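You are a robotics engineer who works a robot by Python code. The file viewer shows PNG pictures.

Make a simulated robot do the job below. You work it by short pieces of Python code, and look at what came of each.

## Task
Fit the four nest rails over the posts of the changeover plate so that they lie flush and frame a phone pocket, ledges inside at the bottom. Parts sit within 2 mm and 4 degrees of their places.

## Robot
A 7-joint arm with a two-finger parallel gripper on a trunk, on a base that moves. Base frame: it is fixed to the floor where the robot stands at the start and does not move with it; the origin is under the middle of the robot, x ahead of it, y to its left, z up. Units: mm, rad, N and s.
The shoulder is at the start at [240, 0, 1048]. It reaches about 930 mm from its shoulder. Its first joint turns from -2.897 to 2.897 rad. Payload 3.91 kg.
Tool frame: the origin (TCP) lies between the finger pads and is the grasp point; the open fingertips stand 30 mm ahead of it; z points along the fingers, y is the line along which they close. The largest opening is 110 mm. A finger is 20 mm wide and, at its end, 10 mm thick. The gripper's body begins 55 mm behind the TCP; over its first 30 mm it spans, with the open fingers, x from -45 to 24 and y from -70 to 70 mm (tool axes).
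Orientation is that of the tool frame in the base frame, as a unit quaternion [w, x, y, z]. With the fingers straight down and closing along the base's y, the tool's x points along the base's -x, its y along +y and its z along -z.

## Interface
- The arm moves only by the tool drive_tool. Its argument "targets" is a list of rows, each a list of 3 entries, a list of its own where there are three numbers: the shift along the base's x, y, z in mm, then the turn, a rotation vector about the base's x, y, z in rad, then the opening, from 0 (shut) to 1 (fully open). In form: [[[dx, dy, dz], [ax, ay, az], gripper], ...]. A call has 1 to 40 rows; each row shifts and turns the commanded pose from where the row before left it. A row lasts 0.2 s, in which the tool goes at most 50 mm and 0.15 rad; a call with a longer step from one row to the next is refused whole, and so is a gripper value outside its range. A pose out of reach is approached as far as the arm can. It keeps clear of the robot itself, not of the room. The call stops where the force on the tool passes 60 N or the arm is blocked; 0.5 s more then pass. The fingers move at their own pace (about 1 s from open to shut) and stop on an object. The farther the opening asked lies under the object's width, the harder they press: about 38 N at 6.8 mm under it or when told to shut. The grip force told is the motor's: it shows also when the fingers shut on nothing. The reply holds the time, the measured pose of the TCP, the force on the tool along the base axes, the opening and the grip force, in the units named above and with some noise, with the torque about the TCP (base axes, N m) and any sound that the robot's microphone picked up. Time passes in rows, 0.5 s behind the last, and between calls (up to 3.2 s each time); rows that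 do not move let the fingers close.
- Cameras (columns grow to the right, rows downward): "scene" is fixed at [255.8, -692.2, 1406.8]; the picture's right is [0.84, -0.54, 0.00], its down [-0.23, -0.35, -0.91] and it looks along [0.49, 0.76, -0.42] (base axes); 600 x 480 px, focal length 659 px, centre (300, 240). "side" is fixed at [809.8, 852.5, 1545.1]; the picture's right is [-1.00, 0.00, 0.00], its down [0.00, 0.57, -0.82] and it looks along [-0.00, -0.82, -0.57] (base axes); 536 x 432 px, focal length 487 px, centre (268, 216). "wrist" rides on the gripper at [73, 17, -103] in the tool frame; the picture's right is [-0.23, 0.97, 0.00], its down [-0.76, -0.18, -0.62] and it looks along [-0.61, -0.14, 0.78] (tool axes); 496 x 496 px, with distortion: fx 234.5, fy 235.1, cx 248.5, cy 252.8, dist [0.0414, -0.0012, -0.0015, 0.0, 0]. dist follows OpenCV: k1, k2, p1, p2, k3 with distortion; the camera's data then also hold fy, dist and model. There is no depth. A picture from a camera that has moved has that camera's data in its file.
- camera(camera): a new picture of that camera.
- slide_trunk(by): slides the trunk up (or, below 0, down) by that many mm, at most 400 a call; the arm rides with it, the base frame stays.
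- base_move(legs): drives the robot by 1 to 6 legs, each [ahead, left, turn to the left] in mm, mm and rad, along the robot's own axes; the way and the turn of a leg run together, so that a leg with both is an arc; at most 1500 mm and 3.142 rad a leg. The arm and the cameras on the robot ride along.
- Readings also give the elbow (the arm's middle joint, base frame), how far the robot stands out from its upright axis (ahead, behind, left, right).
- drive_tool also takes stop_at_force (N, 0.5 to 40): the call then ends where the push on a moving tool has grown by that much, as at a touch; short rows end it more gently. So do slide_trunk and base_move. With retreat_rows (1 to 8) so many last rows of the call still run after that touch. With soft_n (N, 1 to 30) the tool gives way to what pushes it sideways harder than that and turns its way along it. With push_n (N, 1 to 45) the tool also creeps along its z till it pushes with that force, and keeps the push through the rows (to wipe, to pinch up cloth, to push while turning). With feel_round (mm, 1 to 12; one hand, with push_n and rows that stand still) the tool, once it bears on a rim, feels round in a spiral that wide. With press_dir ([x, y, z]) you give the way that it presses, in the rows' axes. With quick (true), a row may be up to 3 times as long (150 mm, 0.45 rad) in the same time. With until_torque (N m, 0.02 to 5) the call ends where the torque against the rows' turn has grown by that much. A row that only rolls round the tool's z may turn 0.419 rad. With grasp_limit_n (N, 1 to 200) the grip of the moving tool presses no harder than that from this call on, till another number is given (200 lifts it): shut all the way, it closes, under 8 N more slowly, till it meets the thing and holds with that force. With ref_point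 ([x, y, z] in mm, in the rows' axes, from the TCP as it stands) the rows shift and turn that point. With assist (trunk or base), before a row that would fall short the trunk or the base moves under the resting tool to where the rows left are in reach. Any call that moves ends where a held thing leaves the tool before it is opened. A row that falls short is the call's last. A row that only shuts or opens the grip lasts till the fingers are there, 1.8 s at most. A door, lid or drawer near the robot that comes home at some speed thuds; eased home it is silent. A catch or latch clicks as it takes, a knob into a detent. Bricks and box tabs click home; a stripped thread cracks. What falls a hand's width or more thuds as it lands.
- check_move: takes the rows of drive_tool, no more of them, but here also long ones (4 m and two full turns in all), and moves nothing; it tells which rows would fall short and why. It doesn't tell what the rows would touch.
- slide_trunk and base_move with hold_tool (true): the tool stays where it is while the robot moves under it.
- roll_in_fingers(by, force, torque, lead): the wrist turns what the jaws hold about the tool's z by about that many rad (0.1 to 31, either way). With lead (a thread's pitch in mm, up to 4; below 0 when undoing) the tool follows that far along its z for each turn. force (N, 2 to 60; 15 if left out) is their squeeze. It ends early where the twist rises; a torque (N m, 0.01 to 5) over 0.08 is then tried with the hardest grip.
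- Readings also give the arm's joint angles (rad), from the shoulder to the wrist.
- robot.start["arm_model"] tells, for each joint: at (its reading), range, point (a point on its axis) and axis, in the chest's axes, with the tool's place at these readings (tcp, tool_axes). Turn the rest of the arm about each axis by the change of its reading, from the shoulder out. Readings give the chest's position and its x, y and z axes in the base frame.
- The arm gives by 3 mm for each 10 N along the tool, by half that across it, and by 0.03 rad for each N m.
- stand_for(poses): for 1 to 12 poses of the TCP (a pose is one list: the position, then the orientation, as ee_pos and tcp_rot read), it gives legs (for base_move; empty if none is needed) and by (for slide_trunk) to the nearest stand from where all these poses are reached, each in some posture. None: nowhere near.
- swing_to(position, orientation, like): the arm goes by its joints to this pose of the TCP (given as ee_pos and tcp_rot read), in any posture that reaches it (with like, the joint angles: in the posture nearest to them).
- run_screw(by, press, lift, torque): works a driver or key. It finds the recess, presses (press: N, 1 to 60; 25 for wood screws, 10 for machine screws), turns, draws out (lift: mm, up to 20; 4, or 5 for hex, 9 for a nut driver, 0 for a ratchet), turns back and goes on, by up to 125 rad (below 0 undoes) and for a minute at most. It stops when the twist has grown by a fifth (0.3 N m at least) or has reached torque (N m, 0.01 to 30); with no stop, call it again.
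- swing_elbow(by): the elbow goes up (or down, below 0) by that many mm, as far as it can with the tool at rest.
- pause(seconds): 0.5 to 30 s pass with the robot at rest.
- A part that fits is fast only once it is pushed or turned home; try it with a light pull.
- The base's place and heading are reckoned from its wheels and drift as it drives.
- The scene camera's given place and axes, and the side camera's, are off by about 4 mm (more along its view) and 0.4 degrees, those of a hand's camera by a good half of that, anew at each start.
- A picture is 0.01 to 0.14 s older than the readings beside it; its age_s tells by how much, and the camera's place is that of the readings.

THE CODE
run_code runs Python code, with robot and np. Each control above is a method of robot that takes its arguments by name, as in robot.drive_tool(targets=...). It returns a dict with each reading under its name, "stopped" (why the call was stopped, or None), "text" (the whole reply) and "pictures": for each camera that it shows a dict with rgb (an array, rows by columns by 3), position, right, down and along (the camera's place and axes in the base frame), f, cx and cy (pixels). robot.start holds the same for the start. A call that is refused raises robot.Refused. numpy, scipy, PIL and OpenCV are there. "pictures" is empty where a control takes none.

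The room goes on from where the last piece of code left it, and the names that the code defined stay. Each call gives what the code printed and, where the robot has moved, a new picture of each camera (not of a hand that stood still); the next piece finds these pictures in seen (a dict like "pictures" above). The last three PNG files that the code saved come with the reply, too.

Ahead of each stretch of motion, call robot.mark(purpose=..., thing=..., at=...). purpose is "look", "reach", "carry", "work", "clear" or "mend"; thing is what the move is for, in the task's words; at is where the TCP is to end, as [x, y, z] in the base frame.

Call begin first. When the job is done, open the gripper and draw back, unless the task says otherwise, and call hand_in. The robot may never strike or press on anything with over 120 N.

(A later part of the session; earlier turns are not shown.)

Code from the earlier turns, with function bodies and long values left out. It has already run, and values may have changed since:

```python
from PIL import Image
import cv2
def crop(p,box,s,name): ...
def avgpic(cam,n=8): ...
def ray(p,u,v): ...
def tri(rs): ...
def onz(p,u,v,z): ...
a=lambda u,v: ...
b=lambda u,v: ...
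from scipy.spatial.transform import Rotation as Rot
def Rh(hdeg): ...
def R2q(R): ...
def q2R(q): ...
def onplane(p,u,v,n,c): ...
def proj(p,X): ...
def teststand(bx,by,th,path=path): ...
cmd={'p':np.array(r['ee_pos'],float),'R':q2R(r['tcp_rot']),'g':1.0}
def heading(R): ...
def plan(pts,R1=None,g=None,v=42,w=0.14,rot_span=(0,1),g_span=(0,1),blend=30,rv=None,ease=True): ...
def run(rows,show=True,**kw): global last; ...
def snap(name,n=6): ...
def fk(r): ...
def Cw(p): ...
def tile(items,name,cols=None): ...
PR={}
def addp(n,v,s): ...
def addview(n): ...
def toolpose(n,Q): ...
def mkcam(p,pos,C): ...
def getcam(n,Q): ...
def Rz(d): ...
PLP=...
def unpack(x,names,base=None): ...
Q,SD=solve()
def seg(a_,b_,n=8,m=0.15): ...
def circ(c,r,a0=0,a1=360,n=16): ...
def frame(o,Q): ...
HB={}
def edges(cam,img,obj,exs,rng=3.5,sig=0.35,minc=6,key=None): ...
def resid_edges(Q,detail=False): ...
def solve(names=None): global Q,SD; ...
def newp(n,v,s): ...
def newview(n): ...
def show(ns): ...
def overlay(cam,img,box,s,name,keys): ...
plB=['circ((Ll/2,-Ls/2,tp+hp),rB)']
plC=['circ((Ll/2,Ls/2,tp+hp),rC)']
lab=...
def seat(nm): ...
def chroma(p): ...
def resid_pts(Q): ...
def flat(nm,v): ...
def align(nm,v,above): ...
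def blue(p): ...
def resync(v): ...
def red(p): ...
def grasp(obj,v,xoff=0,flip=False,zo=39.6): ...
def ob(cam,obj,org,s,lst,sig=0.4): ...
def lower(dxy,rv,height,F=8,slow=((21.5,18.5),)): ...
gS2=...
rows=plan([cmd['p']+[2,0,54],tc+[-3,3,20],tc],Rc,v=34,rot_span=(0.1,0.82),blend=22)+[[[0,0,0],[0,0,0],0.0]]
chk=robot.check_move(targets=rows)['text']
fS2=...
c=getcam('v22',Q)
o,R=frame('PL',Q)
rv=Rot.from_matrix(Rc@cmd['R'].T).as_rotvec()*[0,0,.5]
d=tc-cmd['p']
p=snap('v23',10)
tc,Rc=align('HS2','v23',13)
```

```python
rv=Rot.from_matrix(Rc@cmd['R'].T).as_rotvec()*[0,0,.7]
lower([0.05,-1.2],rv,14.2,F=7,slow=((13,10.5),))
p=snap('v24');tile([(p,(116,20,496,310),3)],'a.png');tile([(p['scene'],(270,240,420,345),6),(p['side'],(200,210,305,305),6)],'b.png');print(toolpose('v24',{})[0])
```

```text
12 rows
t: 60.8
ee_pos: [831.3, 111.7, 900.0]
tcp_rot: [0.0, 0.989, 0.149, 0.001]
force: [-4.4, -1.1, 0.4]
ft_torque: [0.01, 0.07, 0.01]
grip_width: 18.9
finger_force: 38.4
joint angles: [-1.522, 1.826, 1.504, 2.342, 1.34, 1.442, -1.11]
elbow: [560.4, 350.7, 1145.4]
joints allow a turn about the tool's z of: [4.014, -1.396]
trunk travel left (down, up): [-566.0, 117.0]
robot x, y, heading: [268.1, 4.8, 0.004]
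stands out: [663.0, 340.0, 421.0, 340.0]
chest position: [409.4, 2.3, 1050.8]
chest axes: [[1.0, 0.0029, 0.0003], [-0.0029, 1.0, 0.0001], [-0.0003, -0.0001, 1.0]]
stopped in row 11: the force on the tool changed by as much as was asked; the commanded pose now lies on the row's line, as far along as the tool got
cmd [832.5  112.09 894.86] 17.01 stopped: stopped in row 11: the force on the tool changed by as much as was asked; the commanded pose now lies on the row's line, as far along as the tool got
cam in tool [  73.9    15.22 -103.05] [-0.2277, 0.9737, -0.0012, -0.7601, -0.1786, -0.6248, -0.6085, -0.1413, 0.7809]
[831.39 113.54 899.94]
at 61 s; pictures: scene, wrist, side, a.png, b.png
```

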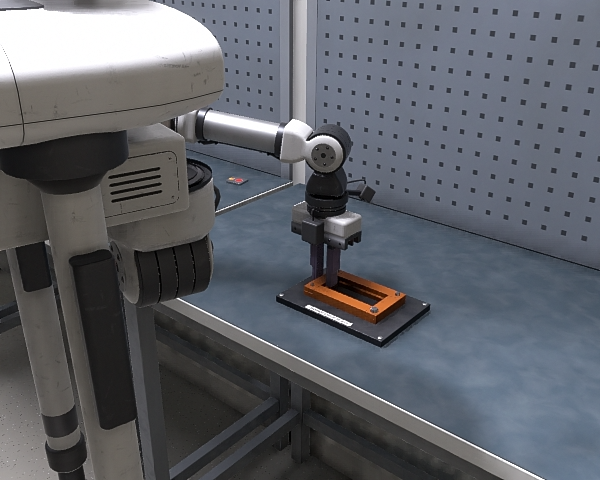

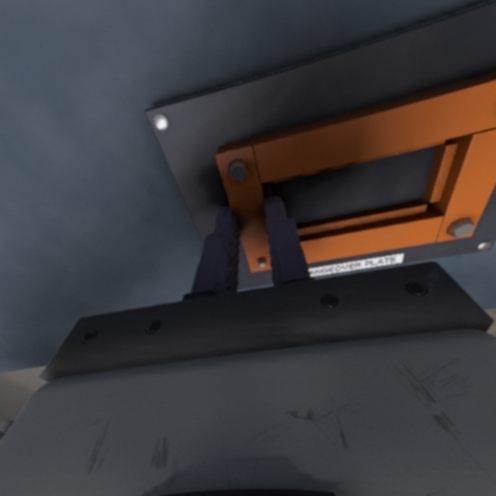

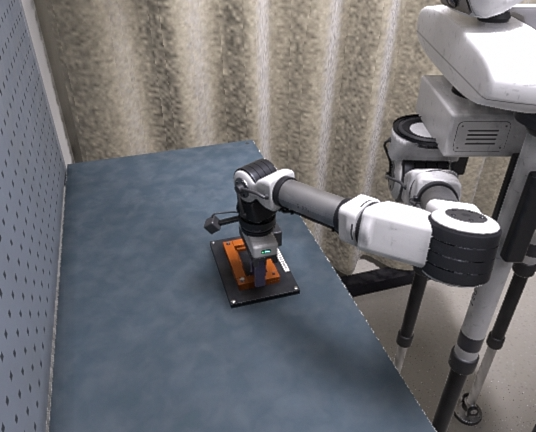

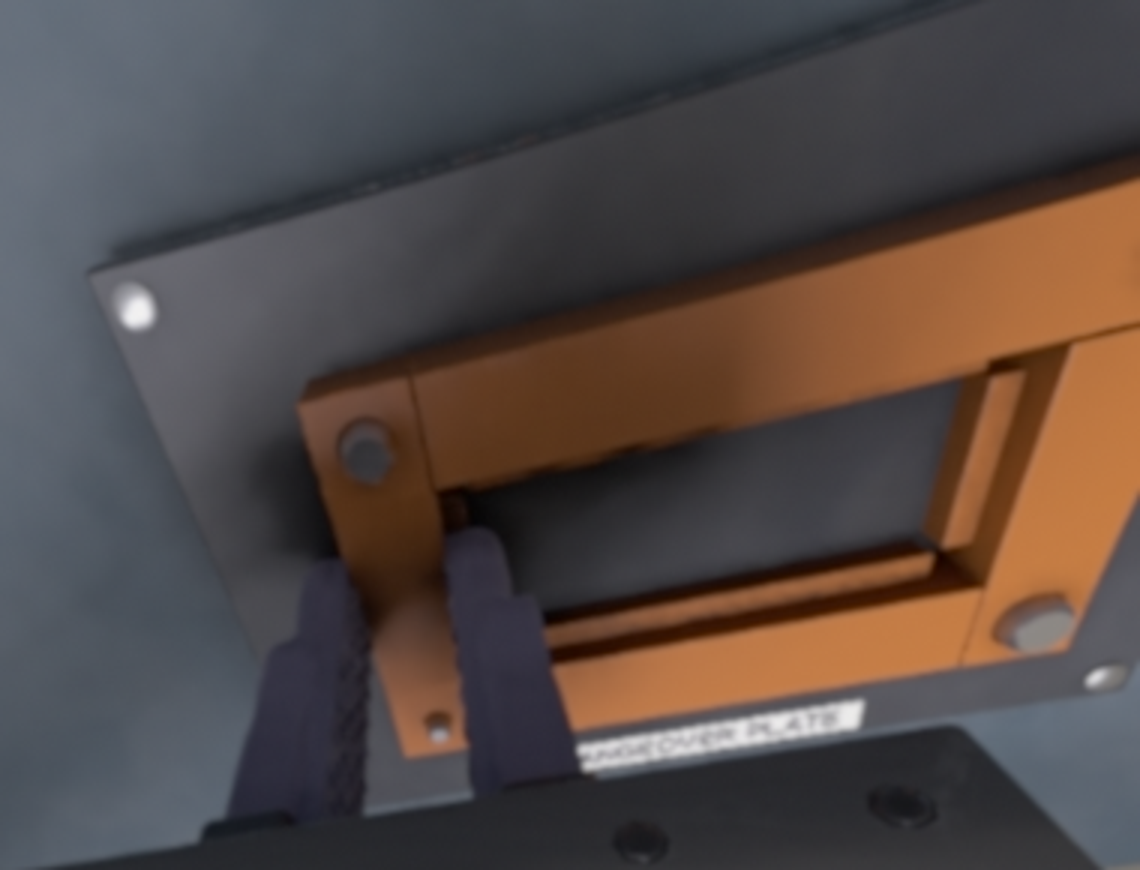

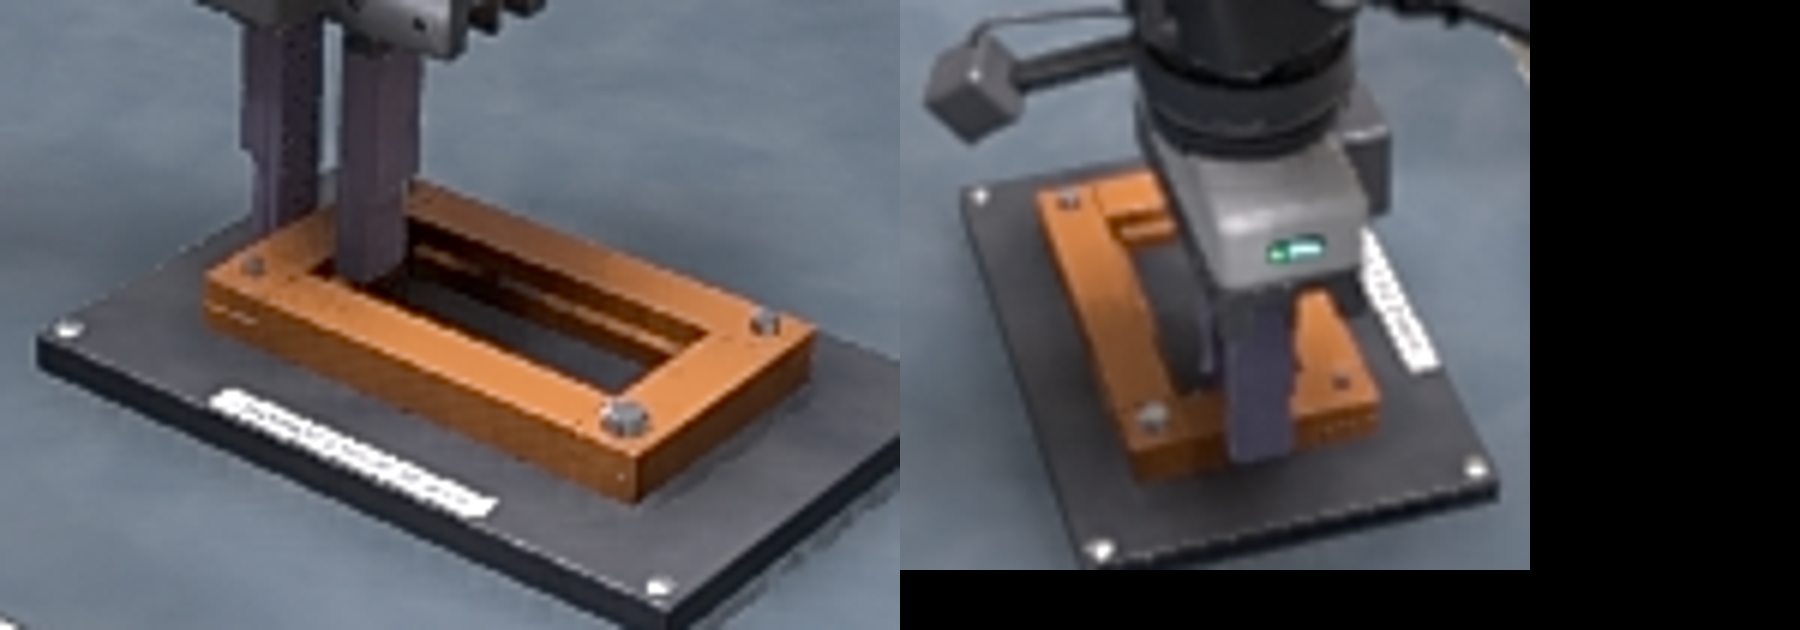

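```python
resync('v24')
robot.mark(purpose="clear",thing="short nest rail with two high ends",at=[831,113,1030])
run([[[0,0,0],[0,0,0],36/110]],show=False)
rows=plan([cmd['p']+[0,0,130]],g=1.0,v=32,g_span=(0.1,0.8));chk=robot.check_move(targets=rows)['text'];print(chk)
run(rows);p=snap('v25',10)
newview('v25');PR['v25'][1][:3]=[1.5,1.5,1.0]
tile([(p,(170,60,420,240),6)],'a.png');tile([(p['scene'],(270,255,440,355),6),(p['side'],(200,220,310,320),6)],'b.png')
```

```text
every row is in reach
t: 63.8
ee_pos: [831.9, 113.4, 1030.9]
tcp_rot: [-0.002, 0.989, 0.149, -0.002]
force: [0.2, 0.2, -0.9]
ft_torque: [0.01, -0.02, -0.01]
grip_width: 109.9
finger_force: 0.0
joint angles: [-1.552, 1.962, 1.194, 2.201, 1.037, 1.625, -1.037]
elbow: [546.7, 329.2, 1200.1]
joints allow a turn about the tool's z of: [4.189, 0.0]
trunk travel left (down, up): [-566.0, 117.0]
robot x, y, heading: [268.2, 4.8, 0.004]
stands out: [665.0, 340.0, 405.0, 340.0]
chest position: [409.7, 2.4, 1050.8]
chest axes: [[1.0, 0.0028, 0.0], [-0.0028, 1.0, 0.0], [0.0, 0.0, 1.0]]
cmd [ 831.39  113.54 1029.94] 17.11 stopped: None
cam in tool [  72.48   16.85 -103.92] [-0.2273, 0.9738, 0.0003, -0.7633, -0.1779, -0.6211, -0.6048, -0.1414, 0.7837]
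at 64 s; pictures: scene, wrist, side, a.png
```

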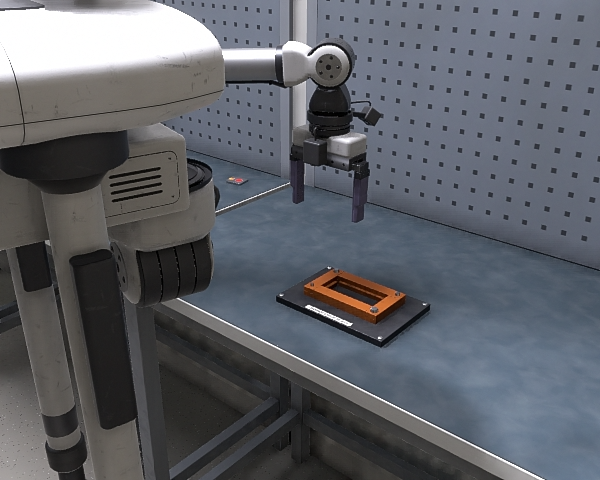

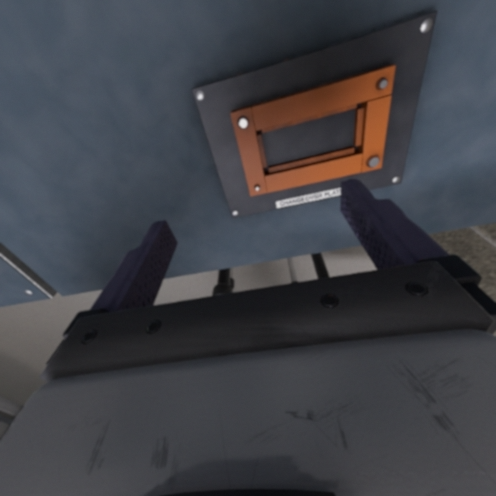

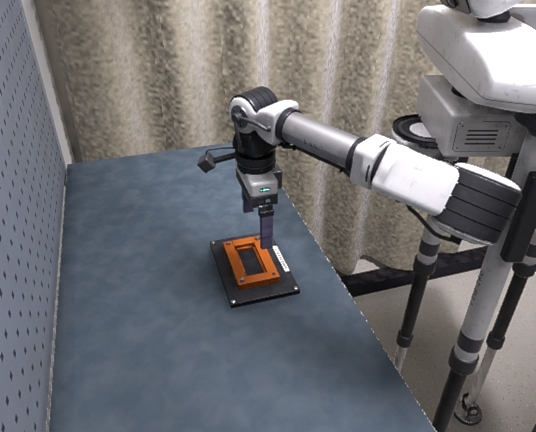

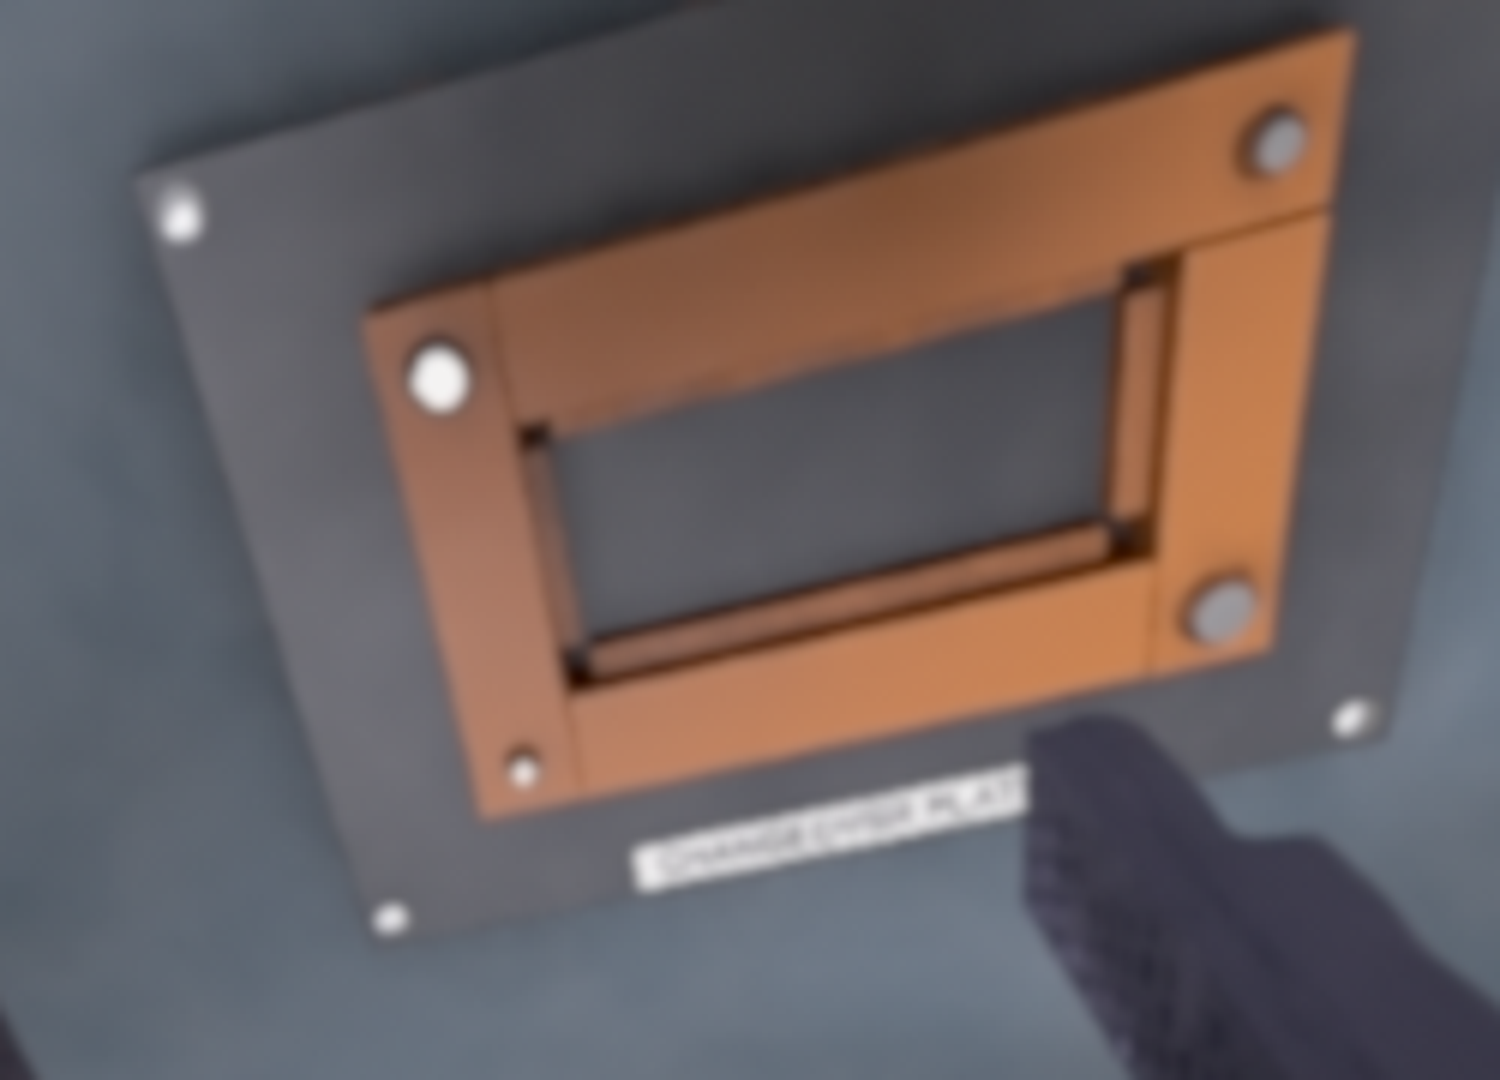

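```python
o,R=frame('PL',Q);X,Y=Q['Ll']/2+10,Q['Ls']/2+10
ims=[]
for cam,box in(('scene',(290,255,420,335)),('side',(205,220,300,300))):
    s=8;im=Image.fromarray(p[cam]['rgb'].astype(np.uint8)).crop(box);im=np.array(im.resize((im.width*s,im.height*s),Image.BICUBIC))
    for x,y,z in((X,Y,Q['tp']+Q['h']),(X-20,Y-20,Q['tp']+Q['h'])):
        m=proj(getcam(cam,Q),o+np.array([[x,y,z],[-x,y,z],[-x,-y,z],[x,-y,z]])@R.T)
        cv2.polylines(im,[np.round((m-box[:2])*s).astype(np.int32)],True,(0,255,0),1,cv2.LINE_AA)
    ims.append(im)
Image.fromarray(np.hstack(ims)).save('final.png')
```

```text
at 64 s; pictures: final.png
```

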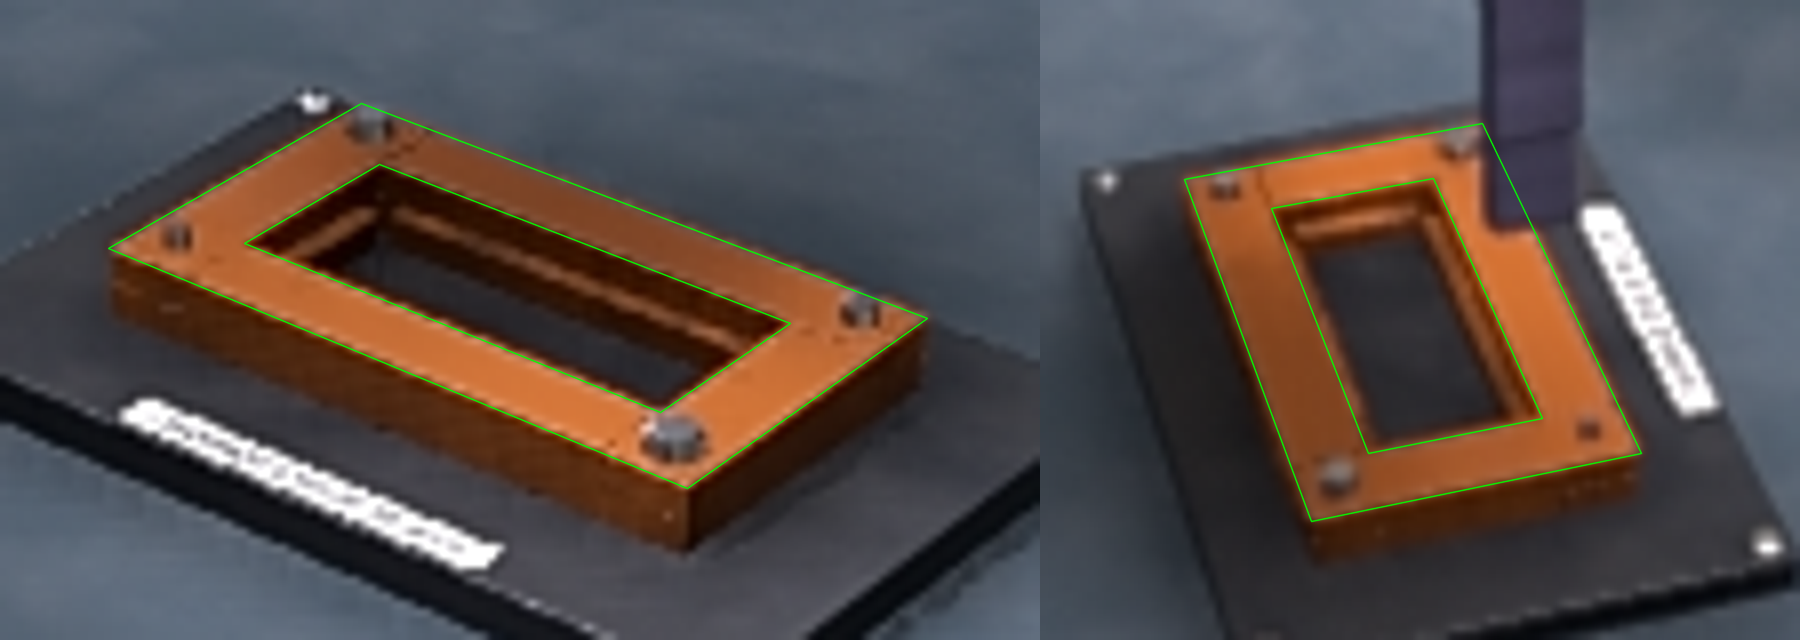

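Request:
hand_in()

```text
Handed in.
```

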